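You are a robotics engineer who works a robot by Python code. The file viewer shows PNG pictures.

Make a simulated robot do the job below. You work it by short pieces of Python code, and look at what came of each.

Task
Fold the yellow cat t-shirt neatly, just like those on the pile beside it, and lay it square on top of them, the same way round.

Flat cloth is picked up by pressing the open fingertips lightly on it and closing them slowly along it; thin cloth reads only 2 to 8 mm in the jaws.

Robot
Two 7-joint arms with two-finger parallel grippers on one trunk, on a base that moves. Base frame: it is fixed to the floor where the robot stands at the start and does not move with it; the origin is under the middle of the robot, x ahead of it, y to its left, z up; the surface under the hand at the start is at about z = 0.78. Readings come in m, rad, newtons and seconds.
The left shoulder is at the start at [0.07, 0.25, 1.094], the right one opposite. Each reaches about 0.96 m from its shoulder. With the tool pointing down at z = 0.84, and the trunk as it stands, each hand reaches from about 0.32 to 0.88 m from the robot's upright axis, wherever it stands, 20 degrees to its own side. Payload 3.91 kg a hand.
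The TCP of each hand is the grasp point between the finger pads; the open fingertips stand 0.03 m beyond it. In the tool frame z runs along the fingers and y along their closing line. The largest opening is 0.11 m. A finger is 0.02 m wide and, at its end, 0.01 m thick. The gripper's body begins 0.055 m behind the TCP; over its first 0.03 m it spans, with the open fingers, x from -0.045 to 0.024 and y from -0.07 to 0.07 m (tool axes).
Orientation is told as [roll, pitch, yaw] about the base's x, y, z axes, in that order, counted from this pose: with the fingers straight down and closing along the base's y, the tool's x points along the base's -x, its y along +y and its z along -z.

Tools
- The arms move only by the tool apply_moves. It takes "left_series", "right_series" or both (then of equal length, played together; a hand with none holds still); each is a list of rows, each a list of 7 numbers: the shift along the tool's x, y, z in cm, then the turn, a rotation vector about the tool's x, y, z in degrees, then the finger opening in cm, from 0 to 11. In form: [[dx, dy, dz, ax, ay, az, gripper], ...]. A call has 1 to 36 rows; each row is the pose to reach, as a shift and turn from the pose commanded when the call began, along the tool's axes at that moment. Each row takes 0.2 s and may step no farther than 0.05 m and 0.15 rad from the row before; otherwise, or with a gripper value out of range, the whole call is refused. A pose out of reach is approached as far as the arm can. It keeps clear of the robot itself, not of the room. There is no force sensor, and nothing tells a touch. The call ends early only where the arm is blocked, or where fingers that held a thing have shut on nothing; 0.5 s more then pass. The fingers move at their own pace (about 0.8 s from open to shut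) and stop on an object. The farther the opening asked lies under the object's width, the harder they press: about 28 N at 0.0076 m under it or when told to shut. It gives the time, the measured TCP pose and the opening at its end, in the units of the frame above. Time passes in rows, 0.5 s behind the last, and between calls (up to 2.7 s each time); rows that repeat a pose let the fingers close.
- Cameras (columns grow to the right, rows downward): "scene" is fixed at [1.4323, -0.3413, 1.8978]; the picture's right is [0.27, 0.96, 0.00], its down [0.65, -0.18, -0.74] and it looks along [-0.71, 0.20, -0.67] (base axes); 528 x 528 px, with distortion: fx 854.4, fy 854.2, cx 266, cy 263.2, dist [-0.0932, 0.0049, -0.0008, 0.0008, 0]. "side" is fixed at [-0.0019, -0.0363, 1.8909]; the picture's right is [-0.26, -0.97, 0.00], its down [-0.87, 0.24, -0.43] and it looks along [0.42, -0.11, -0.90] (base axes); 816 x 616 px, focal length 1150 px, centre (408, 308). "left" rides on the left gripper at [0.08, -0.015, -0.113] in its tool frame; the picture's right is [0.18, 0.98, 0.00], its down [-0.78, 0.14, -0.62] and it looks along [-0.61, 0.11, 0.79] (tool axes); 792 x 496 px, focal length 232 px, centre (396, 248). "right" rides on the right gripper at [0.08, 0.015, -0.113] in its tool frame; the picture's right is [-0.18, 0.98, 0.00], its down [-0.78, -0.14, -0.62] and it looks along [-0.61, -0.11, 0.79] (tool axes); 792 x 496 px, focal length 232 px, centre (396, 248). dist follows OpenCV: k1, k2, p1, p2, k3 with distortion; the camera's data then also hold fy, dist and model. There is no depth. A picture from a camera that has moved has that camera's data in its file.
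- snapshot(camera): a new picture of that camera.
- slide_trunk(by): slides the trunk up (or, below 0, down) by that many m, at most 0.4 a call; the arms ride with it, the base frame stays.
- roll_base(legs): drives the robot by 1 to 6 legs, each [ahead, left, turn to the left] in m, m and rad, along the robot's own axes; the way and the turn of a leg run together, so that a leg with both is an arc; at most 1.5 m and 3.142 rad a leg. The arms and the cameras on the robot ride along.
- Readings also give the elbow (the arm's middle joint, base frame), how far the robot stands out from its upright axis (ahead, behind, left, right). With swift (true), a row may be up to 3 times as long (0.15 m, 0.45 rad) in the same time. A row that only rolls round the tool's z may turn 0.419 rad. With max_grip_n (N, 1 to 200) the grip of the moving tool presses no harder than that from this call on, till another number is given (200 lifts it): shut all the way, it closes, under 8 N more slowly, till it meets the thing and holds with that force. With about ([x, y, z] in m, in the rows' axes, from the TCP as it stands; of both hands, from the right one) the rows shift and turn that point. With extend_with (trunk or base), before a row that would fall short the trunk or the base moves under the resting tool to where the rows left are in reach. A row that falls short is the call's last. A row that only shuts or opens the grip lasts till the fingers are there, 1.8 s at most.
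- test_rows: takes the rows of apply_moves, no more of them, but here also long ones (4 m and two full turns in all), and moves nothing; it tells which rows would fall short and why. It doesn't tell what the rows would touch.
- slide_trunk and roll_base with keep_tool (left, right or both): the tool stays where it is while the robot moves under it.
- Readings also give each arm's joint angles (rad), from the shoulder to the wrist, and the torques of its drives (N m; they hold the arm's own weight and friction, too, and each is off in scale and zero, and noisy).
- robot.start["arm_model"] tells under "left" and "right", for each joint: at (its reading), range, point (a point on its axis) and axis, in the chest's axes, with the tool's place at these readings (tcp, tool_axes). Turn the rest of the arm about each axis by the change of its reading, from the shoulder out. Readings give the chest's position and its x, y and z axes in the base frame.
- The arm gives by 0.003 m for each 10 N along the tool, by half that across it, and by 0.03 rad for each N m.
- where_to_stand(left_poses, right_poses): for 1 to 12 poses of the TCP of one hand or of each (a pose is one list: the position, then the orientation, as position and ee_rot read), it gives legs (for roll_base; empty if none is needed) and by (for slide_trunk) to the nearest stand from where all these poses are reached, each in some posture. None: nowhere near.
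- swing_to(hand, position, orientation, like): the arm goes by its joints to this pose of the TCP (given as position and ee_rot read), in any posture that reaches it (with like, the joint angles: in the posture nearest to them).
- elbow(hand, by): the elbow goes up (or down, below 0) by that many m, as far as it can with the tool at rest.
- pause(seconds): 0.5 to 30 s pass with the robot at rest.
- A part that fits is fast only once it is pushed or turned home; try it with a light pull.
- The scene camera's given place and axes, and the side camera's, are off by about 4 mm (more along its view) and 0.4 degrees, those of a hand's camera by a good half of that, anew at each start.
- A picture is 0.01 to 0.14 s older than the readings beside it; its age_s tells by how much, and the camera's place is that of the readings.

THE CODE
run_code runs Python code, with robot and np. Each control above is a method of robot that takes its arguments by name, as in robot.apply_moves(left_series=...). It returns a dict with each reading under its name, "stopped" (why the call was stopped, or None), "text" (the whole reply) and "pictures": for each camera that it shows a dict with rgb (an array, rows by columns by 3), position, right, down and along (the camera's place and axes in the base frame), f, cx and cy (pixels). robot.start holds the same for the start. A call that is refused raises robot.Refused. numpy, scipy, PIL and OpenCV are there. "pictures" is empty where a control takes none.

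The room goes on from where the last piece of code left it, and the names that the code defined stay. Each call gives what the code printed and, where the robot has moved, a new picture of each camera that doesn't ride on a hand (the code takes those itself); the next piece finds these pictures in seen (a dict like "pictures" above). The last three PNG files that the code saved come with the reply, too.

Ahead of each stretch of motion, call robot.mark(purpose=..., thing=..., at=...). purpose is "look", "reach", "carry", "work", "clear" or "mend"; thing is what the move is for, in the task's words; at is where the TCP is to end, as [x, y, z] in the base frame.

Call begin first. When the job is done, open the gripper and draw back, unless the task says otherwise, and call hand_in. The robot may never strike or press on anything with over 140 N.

Request:
begin()

```text
The code runs in /workdir/runs/start0.
clock: 0.0
left_position: [0.4908, 0.1147, 1.0527]
left_ee_rot: [0.007, -0.005, 0.0]
left_width: 0.11
left_joint angles: [1.847, 0.625, -1.485, 1.962, 1.866, -1.716, 1.367]
left_joint torques: [28.75, -1.57, 6.88, -2.92, 0.1, 0.0, 0.1]
left_elbow: [0.393, 0.4679, 1.187]
right_position: [0.435, -0.2515, 1.0395]
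right_ee_rot: [-0.005, 0.005, 0.005]
right_width: 0.11
right_joint angles: [1.972, 1.028, -1.613, 2.197, -1.227, 1.698, -1.962]
right_joint torques: [15.86, -4.3, 7.69, -3.21, -0.1, -0.06, 0.01]
right_elbow: [0.276, -0.582, 1.1798]
trunk travel left (down, up): [-0.529, 0.411]
robot x, y, heading: [-0.0015, 0.0017, 0.004]
stands out: [0.53, 0.29, 0.54, 0.65]
chest position: [0.0037, -0.0006, 1.0934]
chest axes: [[1.0, 0.0, -0.0035], [0.0, 1.0, 0.0005], [0.0035, -0.0005, 1.0]]
at 0 s; pictures: scene, side
```

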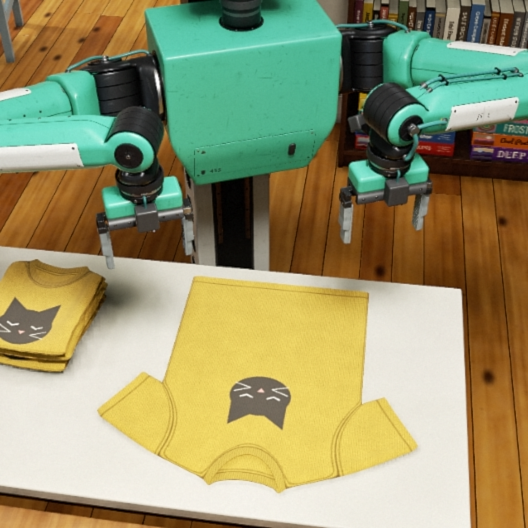

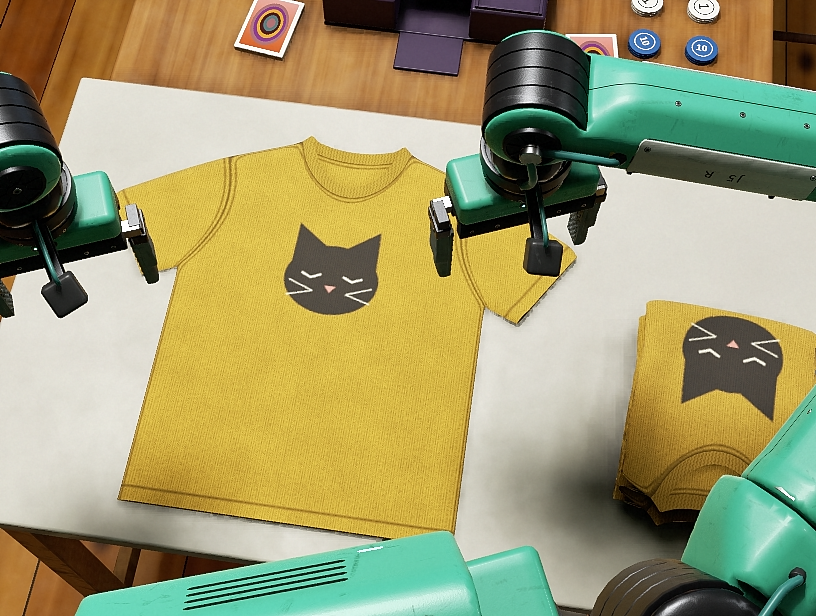

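```python
import numpy as np, cv2
from PIL import Image
print(robot.start.keys())
for k,p in robot.start['pictures'].items():
    print(k,{a:(b if a!='rgb' else b.shape) for a,b in p.items()})
P={}
for c in ['scene','side','left','right']:
    r=robot.snapshot(camera=c)
    P[c]=r['pictures'][c]
    print(c,{a:(b if a!='rgb' else b.shape) for a,b in P[c].items()})
    Image.fromarray(P[c]['rgb']).save(f'{c}0.png')
Image.fromarray(P['scene']['rgb']).resize((1584,1584),Image.LANCZOS).save('scene0_big.png')
print(robot.start['arm_model'])
```

```text
dict_keys(['stopped', 'text', 'clock', 'left_position', 'left_ee_rot', 'left_width', 'left_joint angles', 'left_joint torques', 'left_elbow', 'right_position', 'right_ee_rot', 'right_width', 'right_joint angles', 'right_joint torques', 'right_elbow', 'trunk travel left (down, up)', 'robot x, y, heading', 'stands out', 'chest position', 'chest axes', 'pictures', 'arm_model'])
scene {'position': array([ 1.4323, -0.3413,  1.8978]), 'right': array([0.2691, 0.9631, 0.    ]), 'down': array([ 0.6454, -0.1804, -0.7423]), 'along': array([-0.7149,  0.1998, -0.6701]), 'f': 854.4, 'cx': 266.0, 'cy': 263.2, 'fy': 854.2, 'dist': array([-0.0932,  0.0049, -0.0008,  0.0008,  0.    ]), 'model': 'radial', 'age_s': 0.117, 'rgb': (528, 528, 3)}
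right {'position': array([ 0.3547, -0.2362,  1.1533]), 'right': array([ 0.1723,  0.985 , -0.0075]), 'down': array([ 0.7796, -0.1317,  0.6123]), 'along': array([ 0.6021, -0.1112, -0.7906]), 'f': 232.0, 'cx': 396.0, 'cy': 248.0, 'age_s': 0.11, 'rgb': (496, 792, 3)}
left {'position': array([0.4105, 0.0994, 1.1654]), 'right': array([-0.1798,  0.9837,  0.0054]), 'down': array([0.7722, 0.1378, 0.6202]), 'along': array([ 0.6093,  0.1157, -0.7844]), 'f': 232.0, 'cx': 396.0, 'cy': 248.0, 'age_s': 0.115, 'rgb': (496, 792, 3)}
side {'position': array([-0.0019, -0.0363,  1.8909]), 'right': array([-0.261 , -0.9653,  0.    ]), 'down': array([-0.8709,  0.2355, -0.4314]), 'along': array([ 0.4164, -0.1126, -0.9022]), 'f': 1149.5, 'cx': 408.0, 'cy': 308.0, 'age_s': 0.108, 'rgb': (616, 816, 3)}
scene {'position': array([ 1.4323, -0.3413,  1.8978]), 'right': array([0.2691, 0.9631, 0.    ]), 'down': array([ 0.6454, -0.1804, -0.7423]), 'along': array([-0.7149,  0.1998, -0.6701]), 'f': 854.4, 'cx': 266.0, 'cy': 263.2, 'fy': 854.2, 'dist': array([-0.0932,  0.0049, -0.0008,  0.0008,  0.    ]), 'model': 'radial', 'age_s': 0.117, 'rgb': (528, 528, 3)}
side {'position': array([-0.0019, -0.0363,  1.8909]), 'right': array([-0.261 , -0.9653,  0.    ]), 'down': array([-0.8709,  0.2355, -0.4314]), 'along': array([ 0.4164, -0.1126, -0.9022]), 'f': 1149.5, 'cx': 408.0, 'cy': 308.0, 'age_s': 0.108, 'rgb': (616, 816, 3)}
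left {'position': array([0.4105, 0.0994, 1.1654]), 'right': array([-0.1798,  0.9837,  0.0054]), 'down': array([0.7722, 0.1378, 0.6202]), 'along': array([ 0.6093,  0.1157, -0.7844]), 'f': 232.0, 'cx': 396.0, 'cy': 248.0, 'age_s': 0.115, 'rgb': (496, 792, 3)}
right {'position': array([ 0.3547, -0.2362,  1.1533]), 'right': array([ 0.1723,  0.985 , -0.0075]), 'down': array([ 0.7796, -0.1317,  0.6123]), 'along': array([ 0.6021, -0.1112, -0.7906]), 'f': 232.0, 'cx': 396.0, 'cy': 248.0, 'age_s': 0.11, 'rgb': (496, 792, 3)}
{'left': {'at': [1.84726, 0.6257, -1.48475, 1.96105, 1.86541, -1.71548, 1.36607], 'range': [[-1.15192, 2.96706], [-0.40143, 2.56563], [-2.56563, 2.56563], [0.03491, 2.51327], [-2.86234, 2.86234], [-2.00713, 2.00713], [-3.00197, 3.00197]], 'point': [[0.0661, 0.175, 0.0005], [0.0661, 0.2506, 0.0004], [0.1596, 0.3209, 0.0273], [0.3885, 0.4687, 0.0948], [0.4307, 0.3586, 0.1174], [0.4811, 0.1147, 0.1529], [0.4817, 0.115, 0.0979]], 'axis': [[0.0, -1.0, 0.0005], [-0.2763, 0.0005, 0.9611], [-0.779, -0.5857, -0.2236], [0.3236, -0.0702, -0.9436], [-0.2002, 0.9696, -0.1408], [-0.9789, -0.204, -0.0128], [-0.0118, -0.0059, 0.9999]], 'slides': [False, False, False, False, False, False, False], 'tcp': [0.4833, 0.1158, -0.0371], 'tool_axes': [[-0.9999, -0.0008, -0.0118], [-0.0009, 1.0, 0.0059], [0.0118, 0.0059, -0.9999]]}, 'right': {'at': [1.97152, 1.02817, -1.61268, 2.19685, -1.22627, 1.6989, -1.96123], 'range': [[-1.15192, 2.96706], [-0.40143, 2.56563], [-2.56563, 2.56563], [0.03491, 2.51327], [-2.86234, 2.86234], [-2.00713, 2.00713], [-3.00197, 3.00197]], 'point': [[0.0661, -0.1738, 0.0007], [0.0661, -0.2494, 0.0007], [0.1231, -0.3522, 0.0251], [0.2721, -0.5816, 0.0881], [0.3333, -0.4805, 0.1093], [0.4271, -0.249, 0.14], [0.4272, -0.2494, 0.085]], 'axis': [[0.0, -1.0, 0.0005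], [0.3933, -0.0005, -0.9194], [0.4748, -0.8563, 0.2035], [-0.36, 0.0221, 0.9327], [0.3726, 0.9199, 0.122], [-0.9266, 0.3759, -0.0044], [0.0019, -0.007, -1.0]], 'slides': [False, False, False, False, False, False, False], 'tcp': [0.4274, -0.2504, -0.05], 'tool_axes': [[-1.0, -0.005, -0.0019], [-0.0049, 1.0, -0.0071], [0.0019, -0.007, -1.0]]}}
at 0 s; pictures: left0.png, right0.png, scene0_big.png
```

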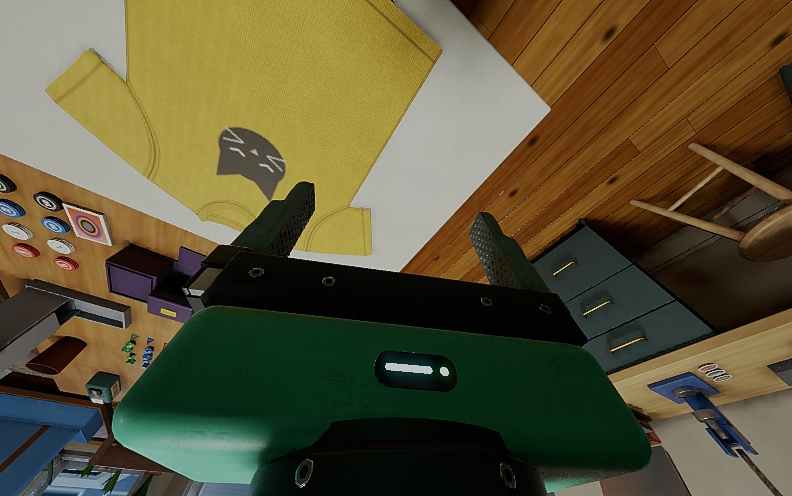

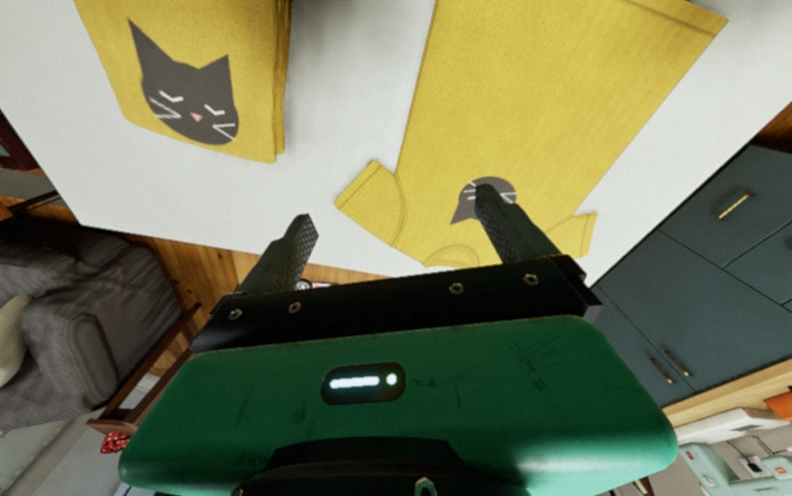

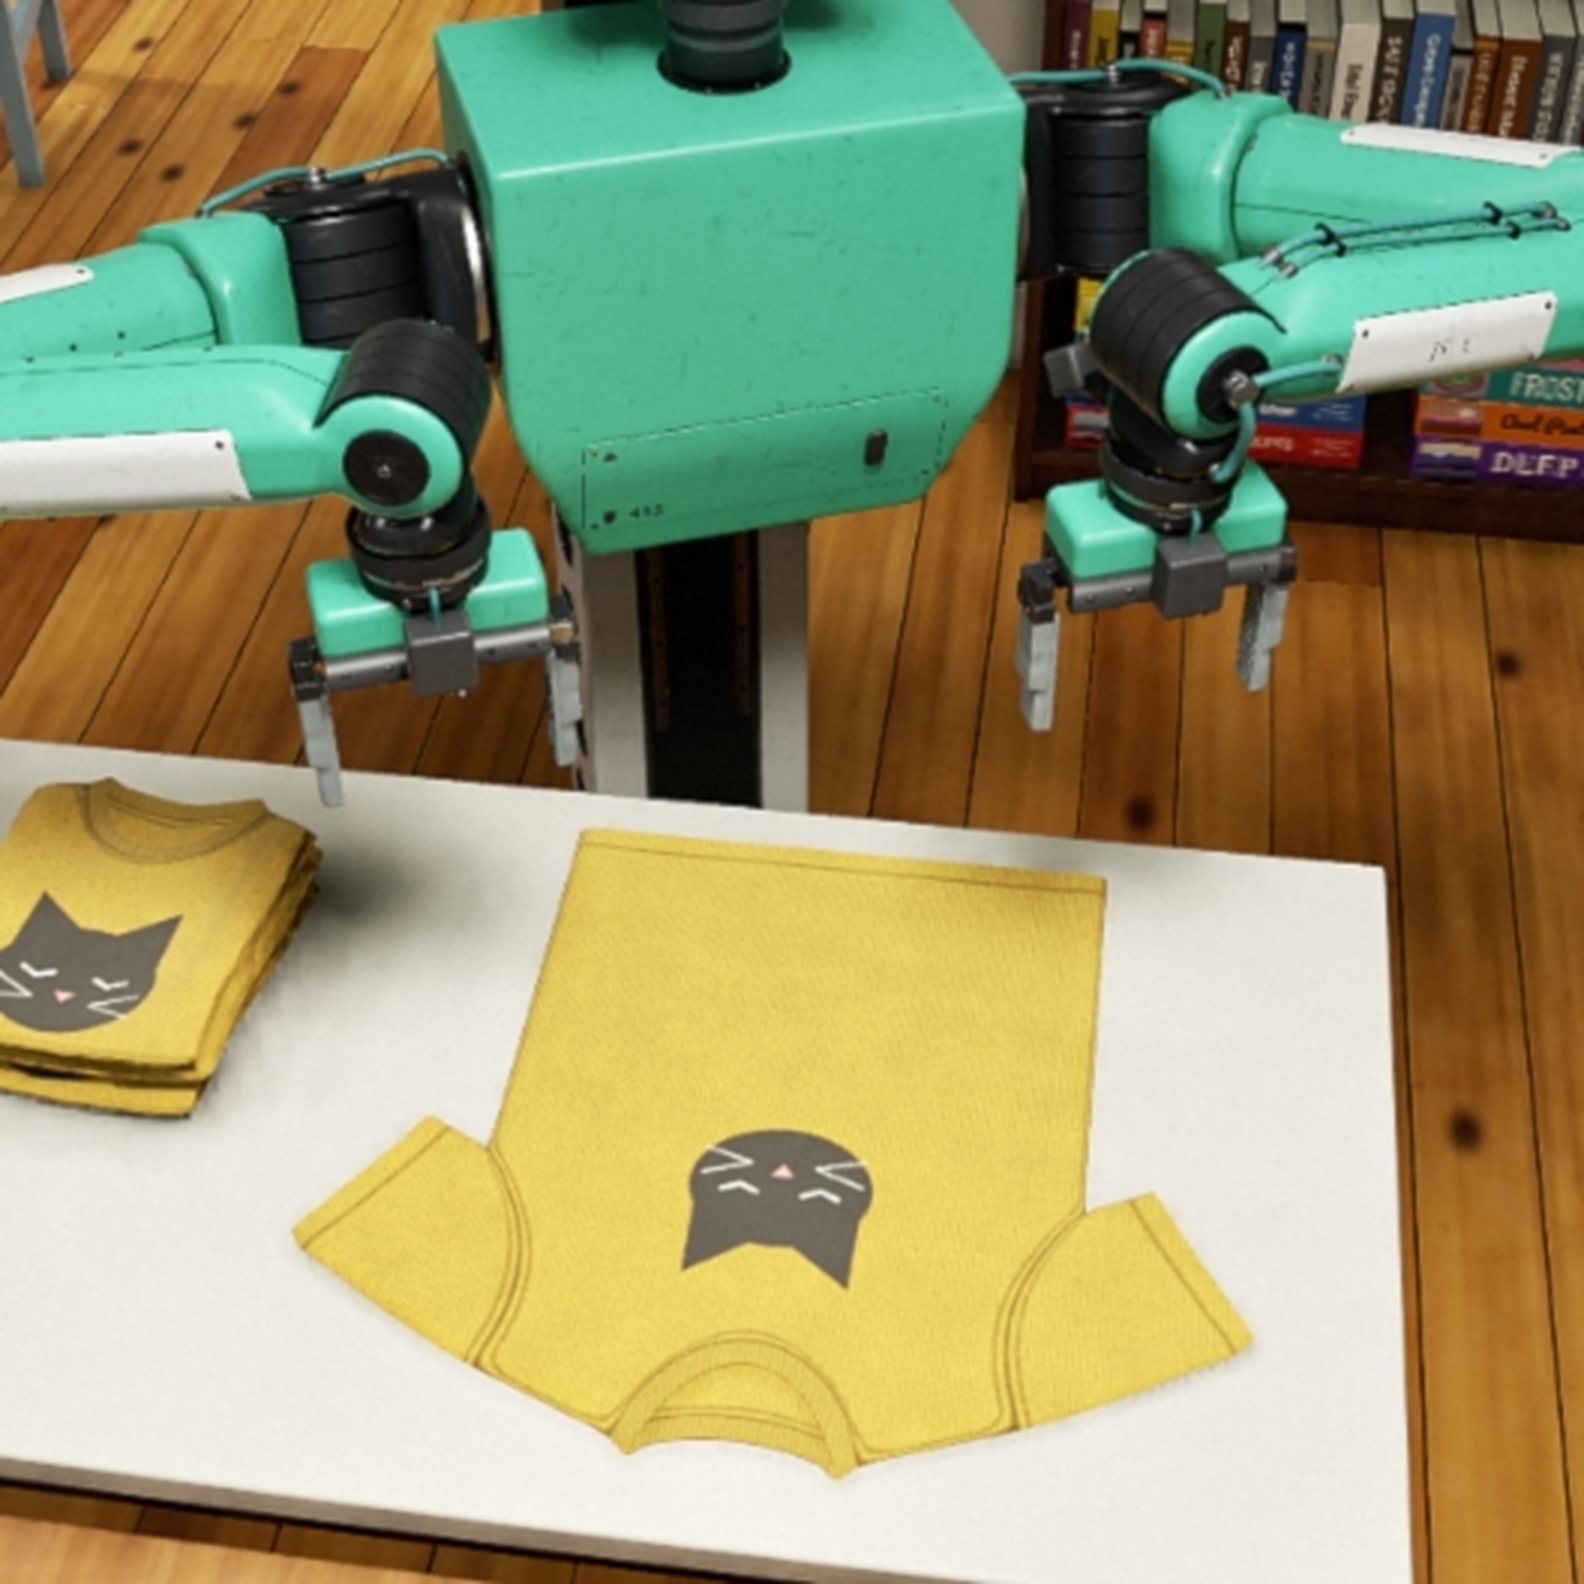

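```python
def proj(p,X):
    X=np.asarray(X,float); d=X-p['position']
    x=d@p['right']/(d@p['along']); y=d@p['down']/(d@p['along'])
    if 'dist' in p:
        k1,k2,p1,p2,k3=p['dist']; r2=x*x+y*y; f=1+k1*r2+k2*r2*r2+k3*r2**3
        x,y=x*f+2*p1*x*y+p2*(r2+2*x*x), y*f+p1*(r2+2*y*y)+2*p2*x*y
    return np.stack([p['cx']+p['f']*x,p['cy']+p.get('fy',p['f'])*y],-1)
def ray(p,u,v):
    if 'dist' in p:
        K=np.array([[p['f'],0,p['cx']],[0,p['fy'],p['cy']],[0,0,1]])
        x,y=cv2.undistortPoints(np.array([[[u,v]]],float),K,np.array(p['dist']))[0,0]
    else: x=(u-p['cx'])/p['f']; y=(v-p['cy'])/p['f']
    d=p['along']+x*p['right']+y*p['down']; return d/np.linalg.norm(d)
def onz(p,u,v,z):
    d=ray(p,u,v); return p['position']+d*(z-p['position'][2])/d[2]
def tri(obs):
    A=np.zeros((3,3));b=np.zeros(3)
    for p,u,v in obs:
        d=ray(p,u,v);M=np.eye(3)-np.outer(d,d);A+=M;b+=M@p['position']
    X=np.linalg.solve(A,b)
    return X,[np.round(proj(p,X)-[u,v],1) for p,u,v in obs]
def top(p,z=0.78,xr=(0.2,1.0),yr=(-0.75,0.45),s=1200,grid=True):
    xs=np.arange(xr[1],xr[0],-1/s); ys=np.arange(yr[1],yr[0],-1/s)
    Y,X=np.meshgrid(ys,xs); W=np.stack([X,Y,np.full_like(X,z)],-1)
    uv=proj(p,W).astype(np.float32)
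    bad=((W-p['position'])@p['along'])<0.02
    uv[bad]=-10
    im=cv2.remap(p['rgb'],uv[...,0],uv[...,1],cv2.INTER_CUBIC)
    if grid:
        ov=im.copy()
        for x in np.arange(np.ceil(xr[0]*20)/20,xr[1],0.05):
            r=int(round((xr[1]-x)*s)); cv2.line(ov,(0,r),(im.shape[1],r),(0,0,255),1); cv2.putText(im,f'{x:.2f}',(2,r-2),0,0.45,(255,0,0),1);cv2.putText(ov,f'{x:.2f}',(2,r-2),0,0.45,(255,0,0),1)
        for y in np.arange(np.ceil(yr[0]*20)/20,yr[1],0.05):
            c=int(round((yr[1]-y)*s)); cv2.line(ov,(c,0),(c,im.shape[0]),(0,0,255),1); cv2.putText(im,f'{y:.2f}',(c+2,12),0,0.4,(255,0,0),1);cv2.putText(ov,f'{y:.2f}',(c+2,12),0,0.4,(255,0,0),1)
        im=cv2.addWeighted(im,0.7,ov,0.3,0)
    return im
def save(im,n): Image.fromarray(im).save(n)
save(top(P['scene']),'t_scene.png');save(top(P['side']),'t_side.png');save(top(P['right']),'t_right.png')
```

```text
at 0 s; pictures: t_scene.png, t_side.png, t_right.png
```

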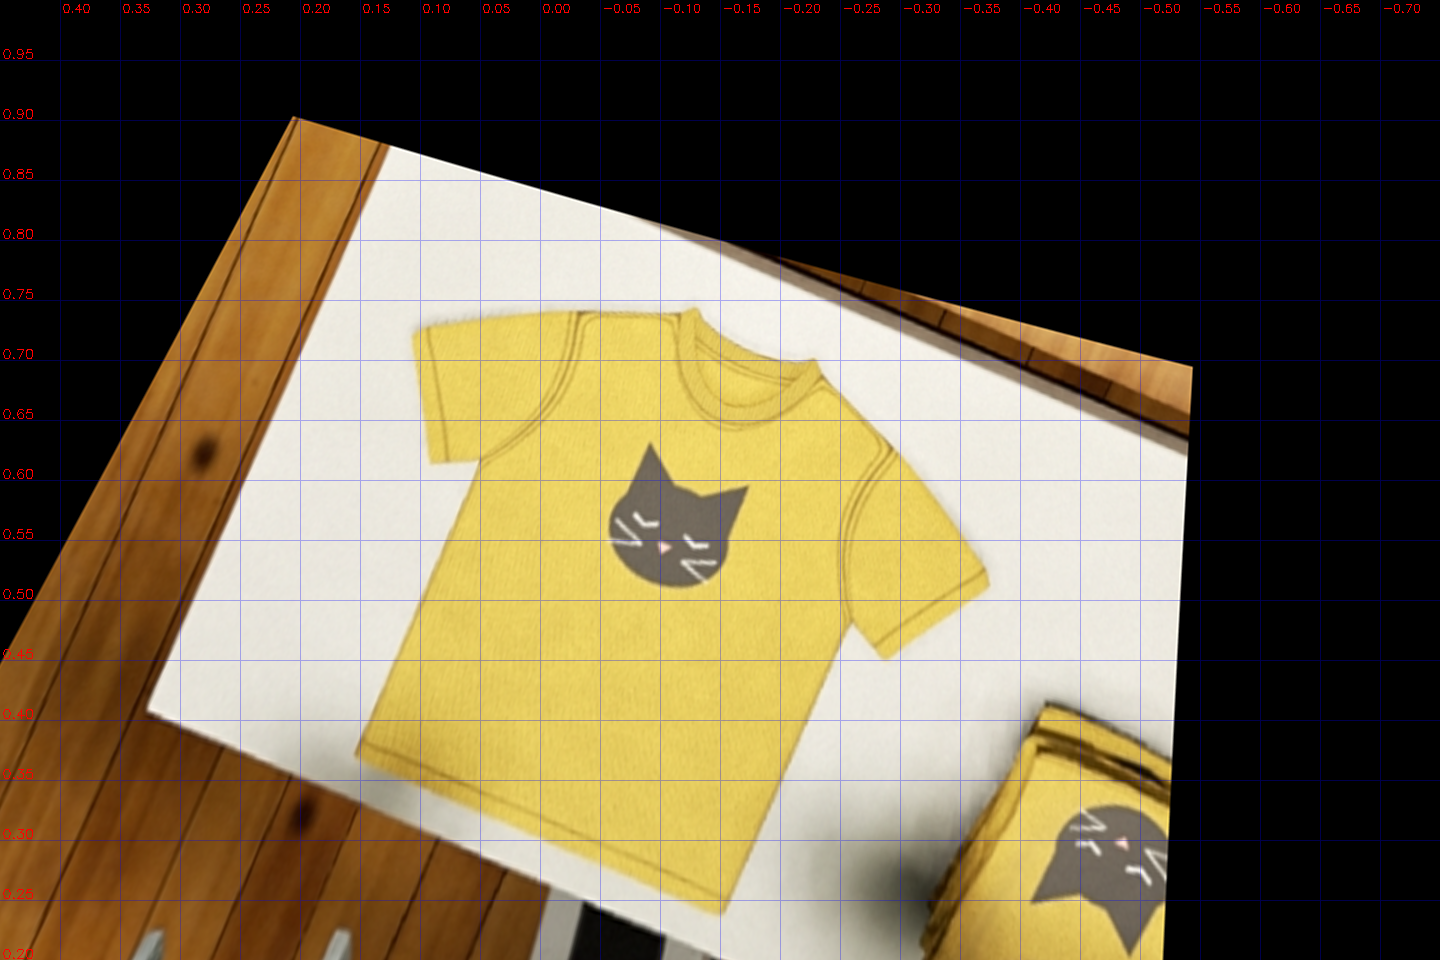

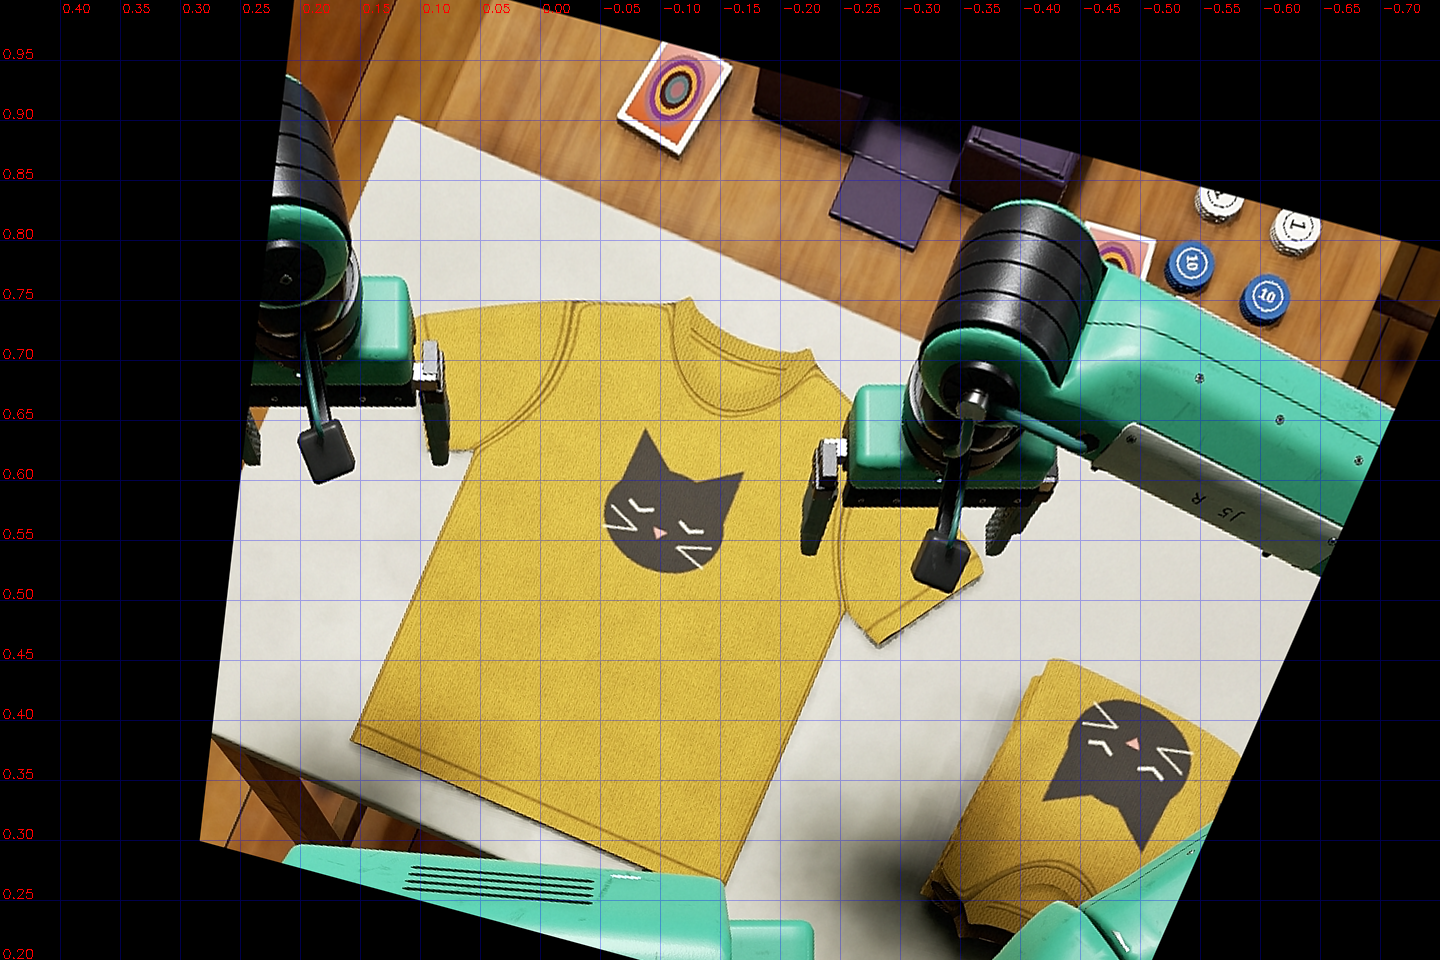

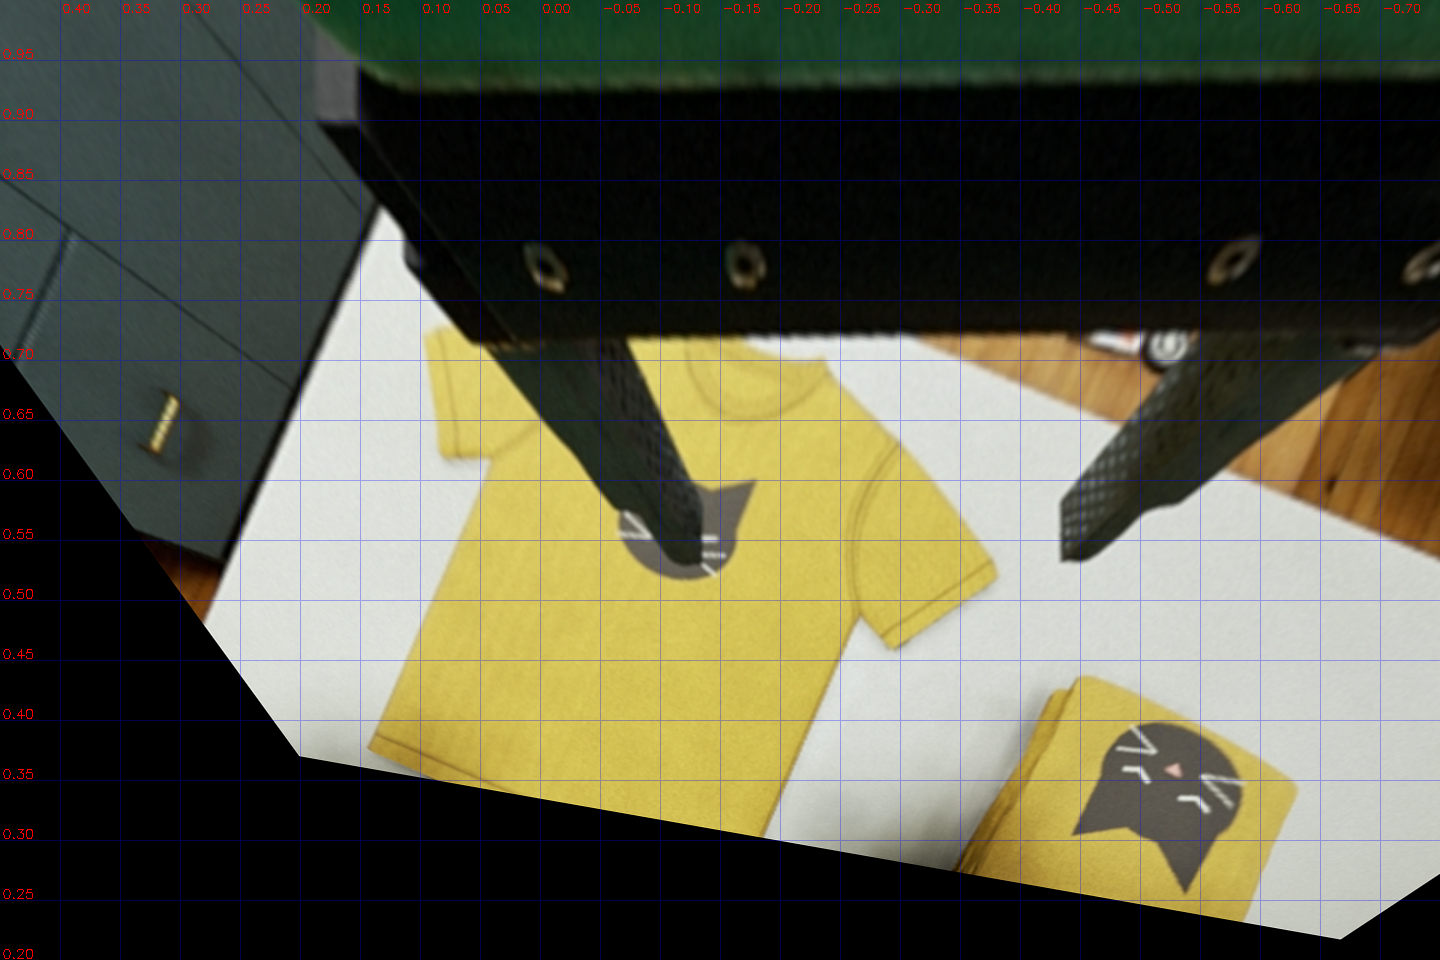

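```python
def crop(p,box,k,n):
    im=Image.fromarray(p['rgb']).crop(box); im=im.resize((im.width*k,im.height*k),Image.BICUBIC); im.save(n)
crop(P['scene'],(0,240,130,390),8,'c1.png')
crop(P['side'],(590,280,816,550),5,'c2.png')
crop(P['right'],(50,0,330,190),5,'c3.png')
```

```text
at 0 s; pictures: c1.png, c2.png, c3.png
```

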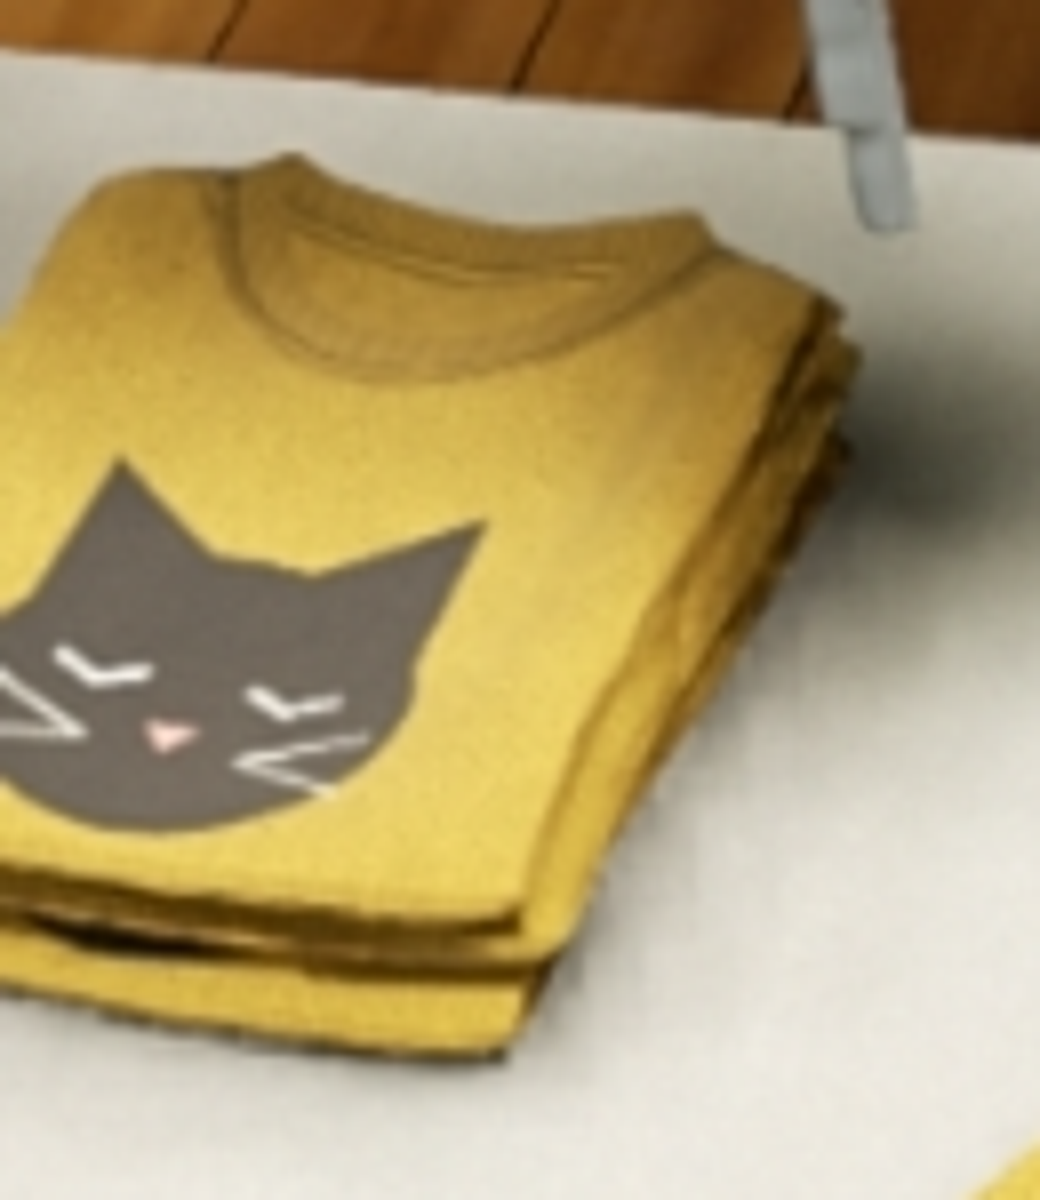

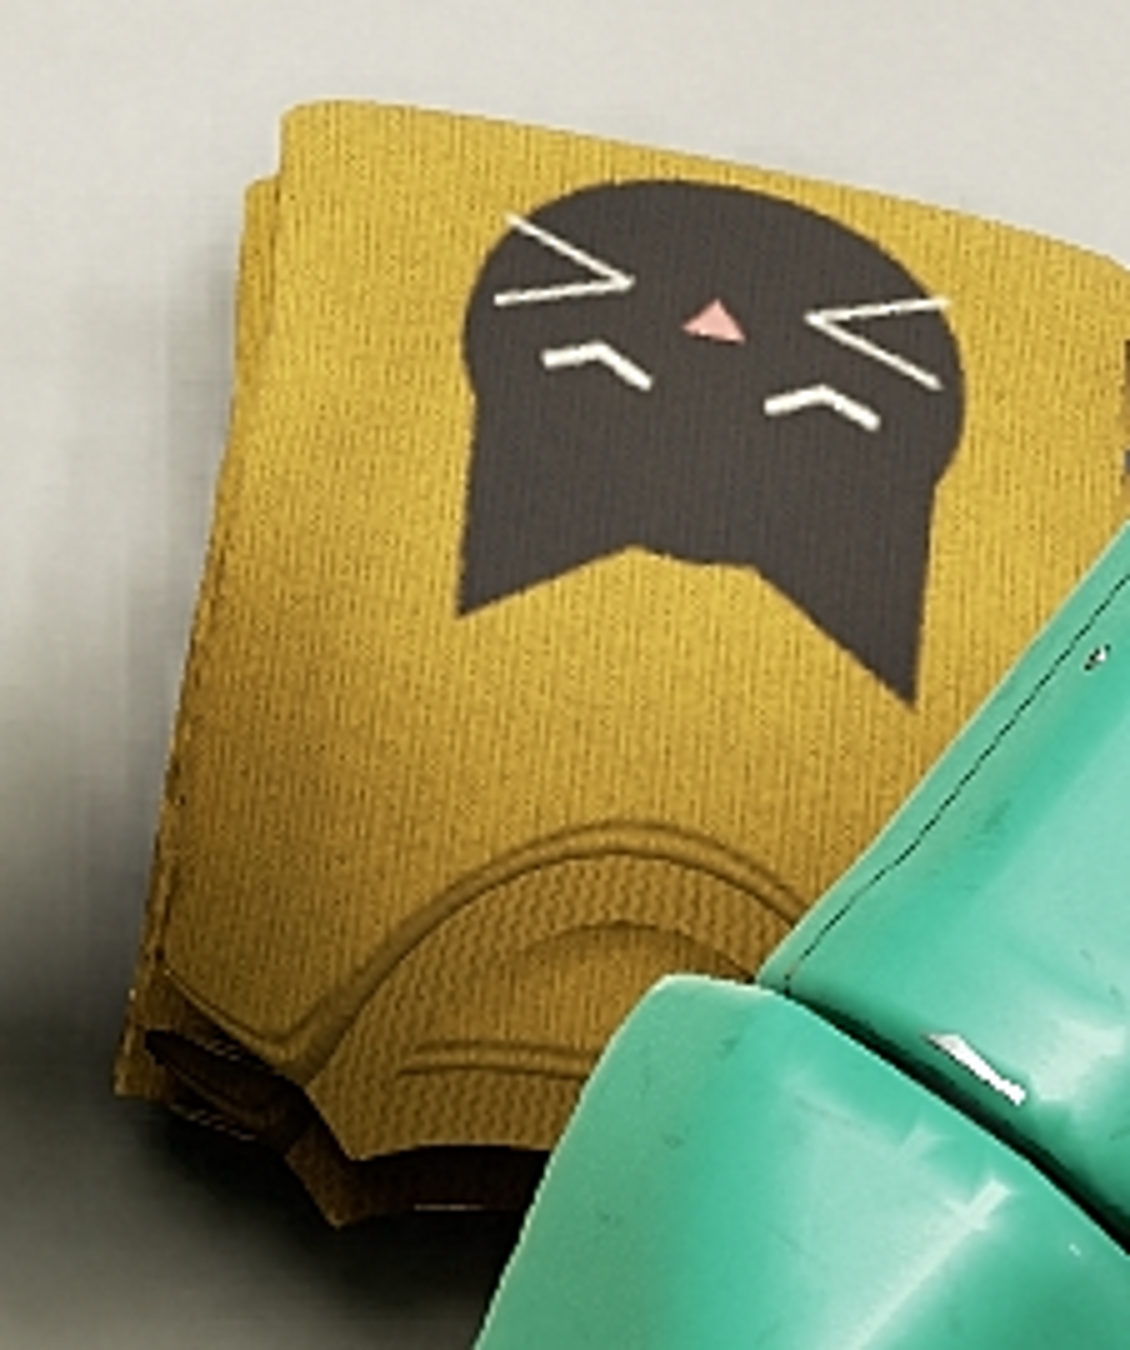

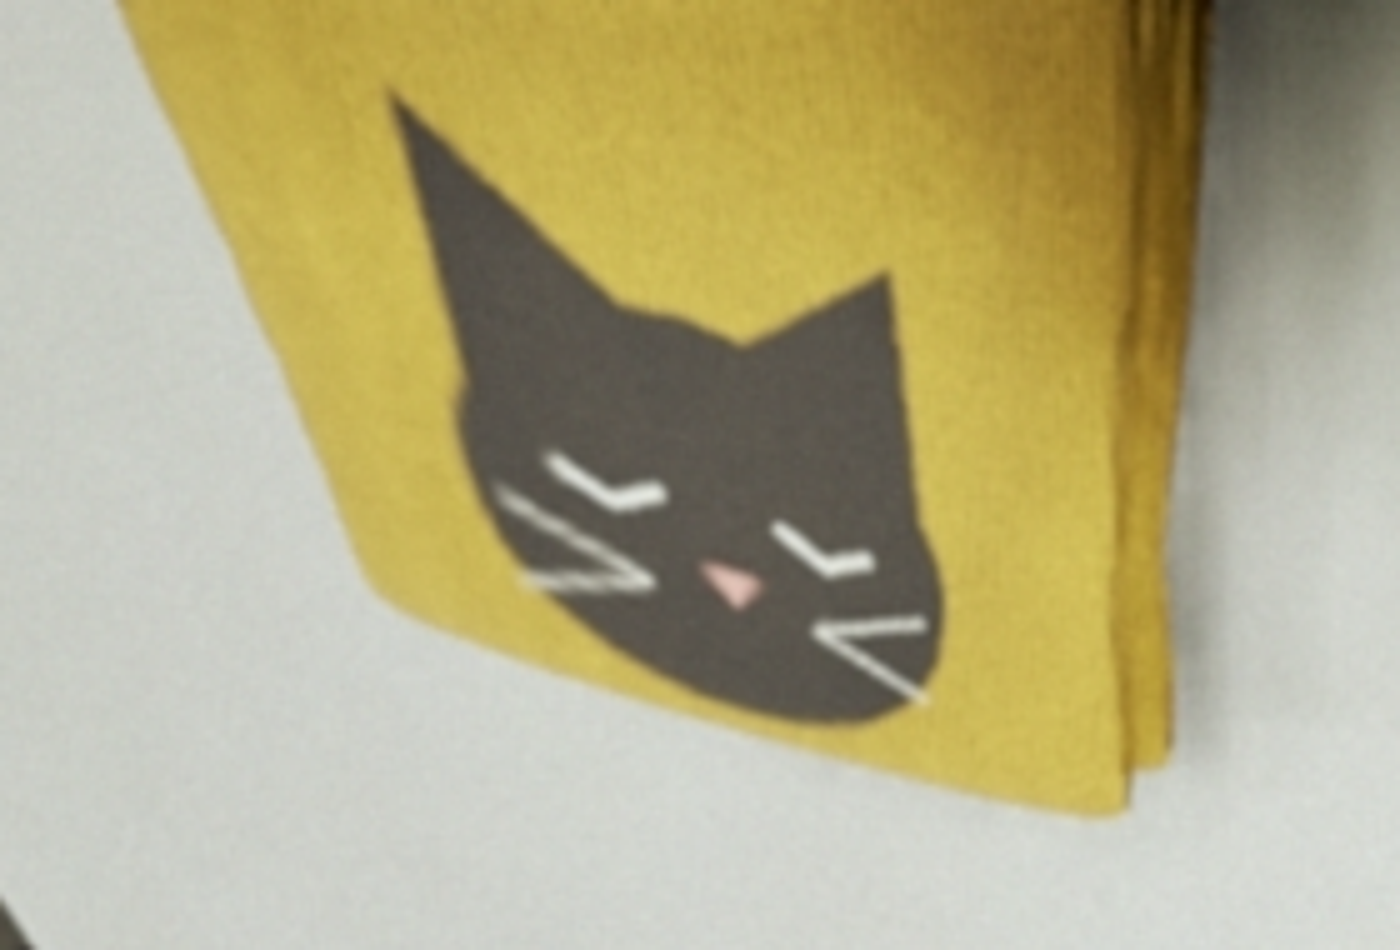

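```python
S,D,Rr,Ll=P['scene'],P['side'],P['right'],P['left']
def c1(x,y): return (S,x/8-0.5,240+y/8-0.5)
def c2(x,y): return (D,590+x/5-0.5,280+y/5-0.5)
def c3(x,y): return (Rr,50+x/5-0.5,y/5-0.5)
for n,o in dict(nose=[c1(168,735),c2(714,324),c3(735,585)],earL=[c1(487,520),c2(460,615),c3(888,270)],earR=[c1(121,455),c2(915,710),c3(390,88)],corner=[c1(520,905),c2(290,105),c3(1125,812)],collar=[c1(697,212),c2(352,1160)]).items():
    print(n,*tri(o), tri(o[:2])[0])
crop(S,(80,260,430,510),4,'c1.png')
crop(D,(100,120,600,550),3,'c2.png')
crop(Ll,(30,0,460,270),3,'c3.png')
```

```text
nose [ 0.35929582 -0.47499326  0.84158491] [array([ 1.4, -0.6]), array([ 5.8, -1.4]), array([4.2, 0.4])] [ 0.35980056 -0.47392557  0.83922084]
earL [ 0.31382989 -0.40272082  0.84362834] [array([ 0.9, -0.6]), array([ 5.5, -1.4]), array([4.9, 0.6])] [ 0.31411974 -0.40123617  0.84141444]
earR [ 0.27295842 -0.47971692  0.8450026 ] [array([ 1.1, -0.5]), array([ 5.1, -2.1]), array([5.1, 0.1])] [ 0.27261923 -0.47879512  0.84223204]
corner [ 0.42598104 -0.40915442  0.84046394] [array([-0.1, -0.9]), array([4.8, 0.3]), array([4.8, 1.2])] [ 0.42786577 -0.40712741  0.83920861]
collar [ 0.2186764  -0.34430417  0.83569096] [array([1.9, 0.2]), array([ 3.6, -0.4])] [ 0.2186764  -0.34430417  0.83569096]
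at 0 s; pictures: c1.png, c2.png, c3.png
```

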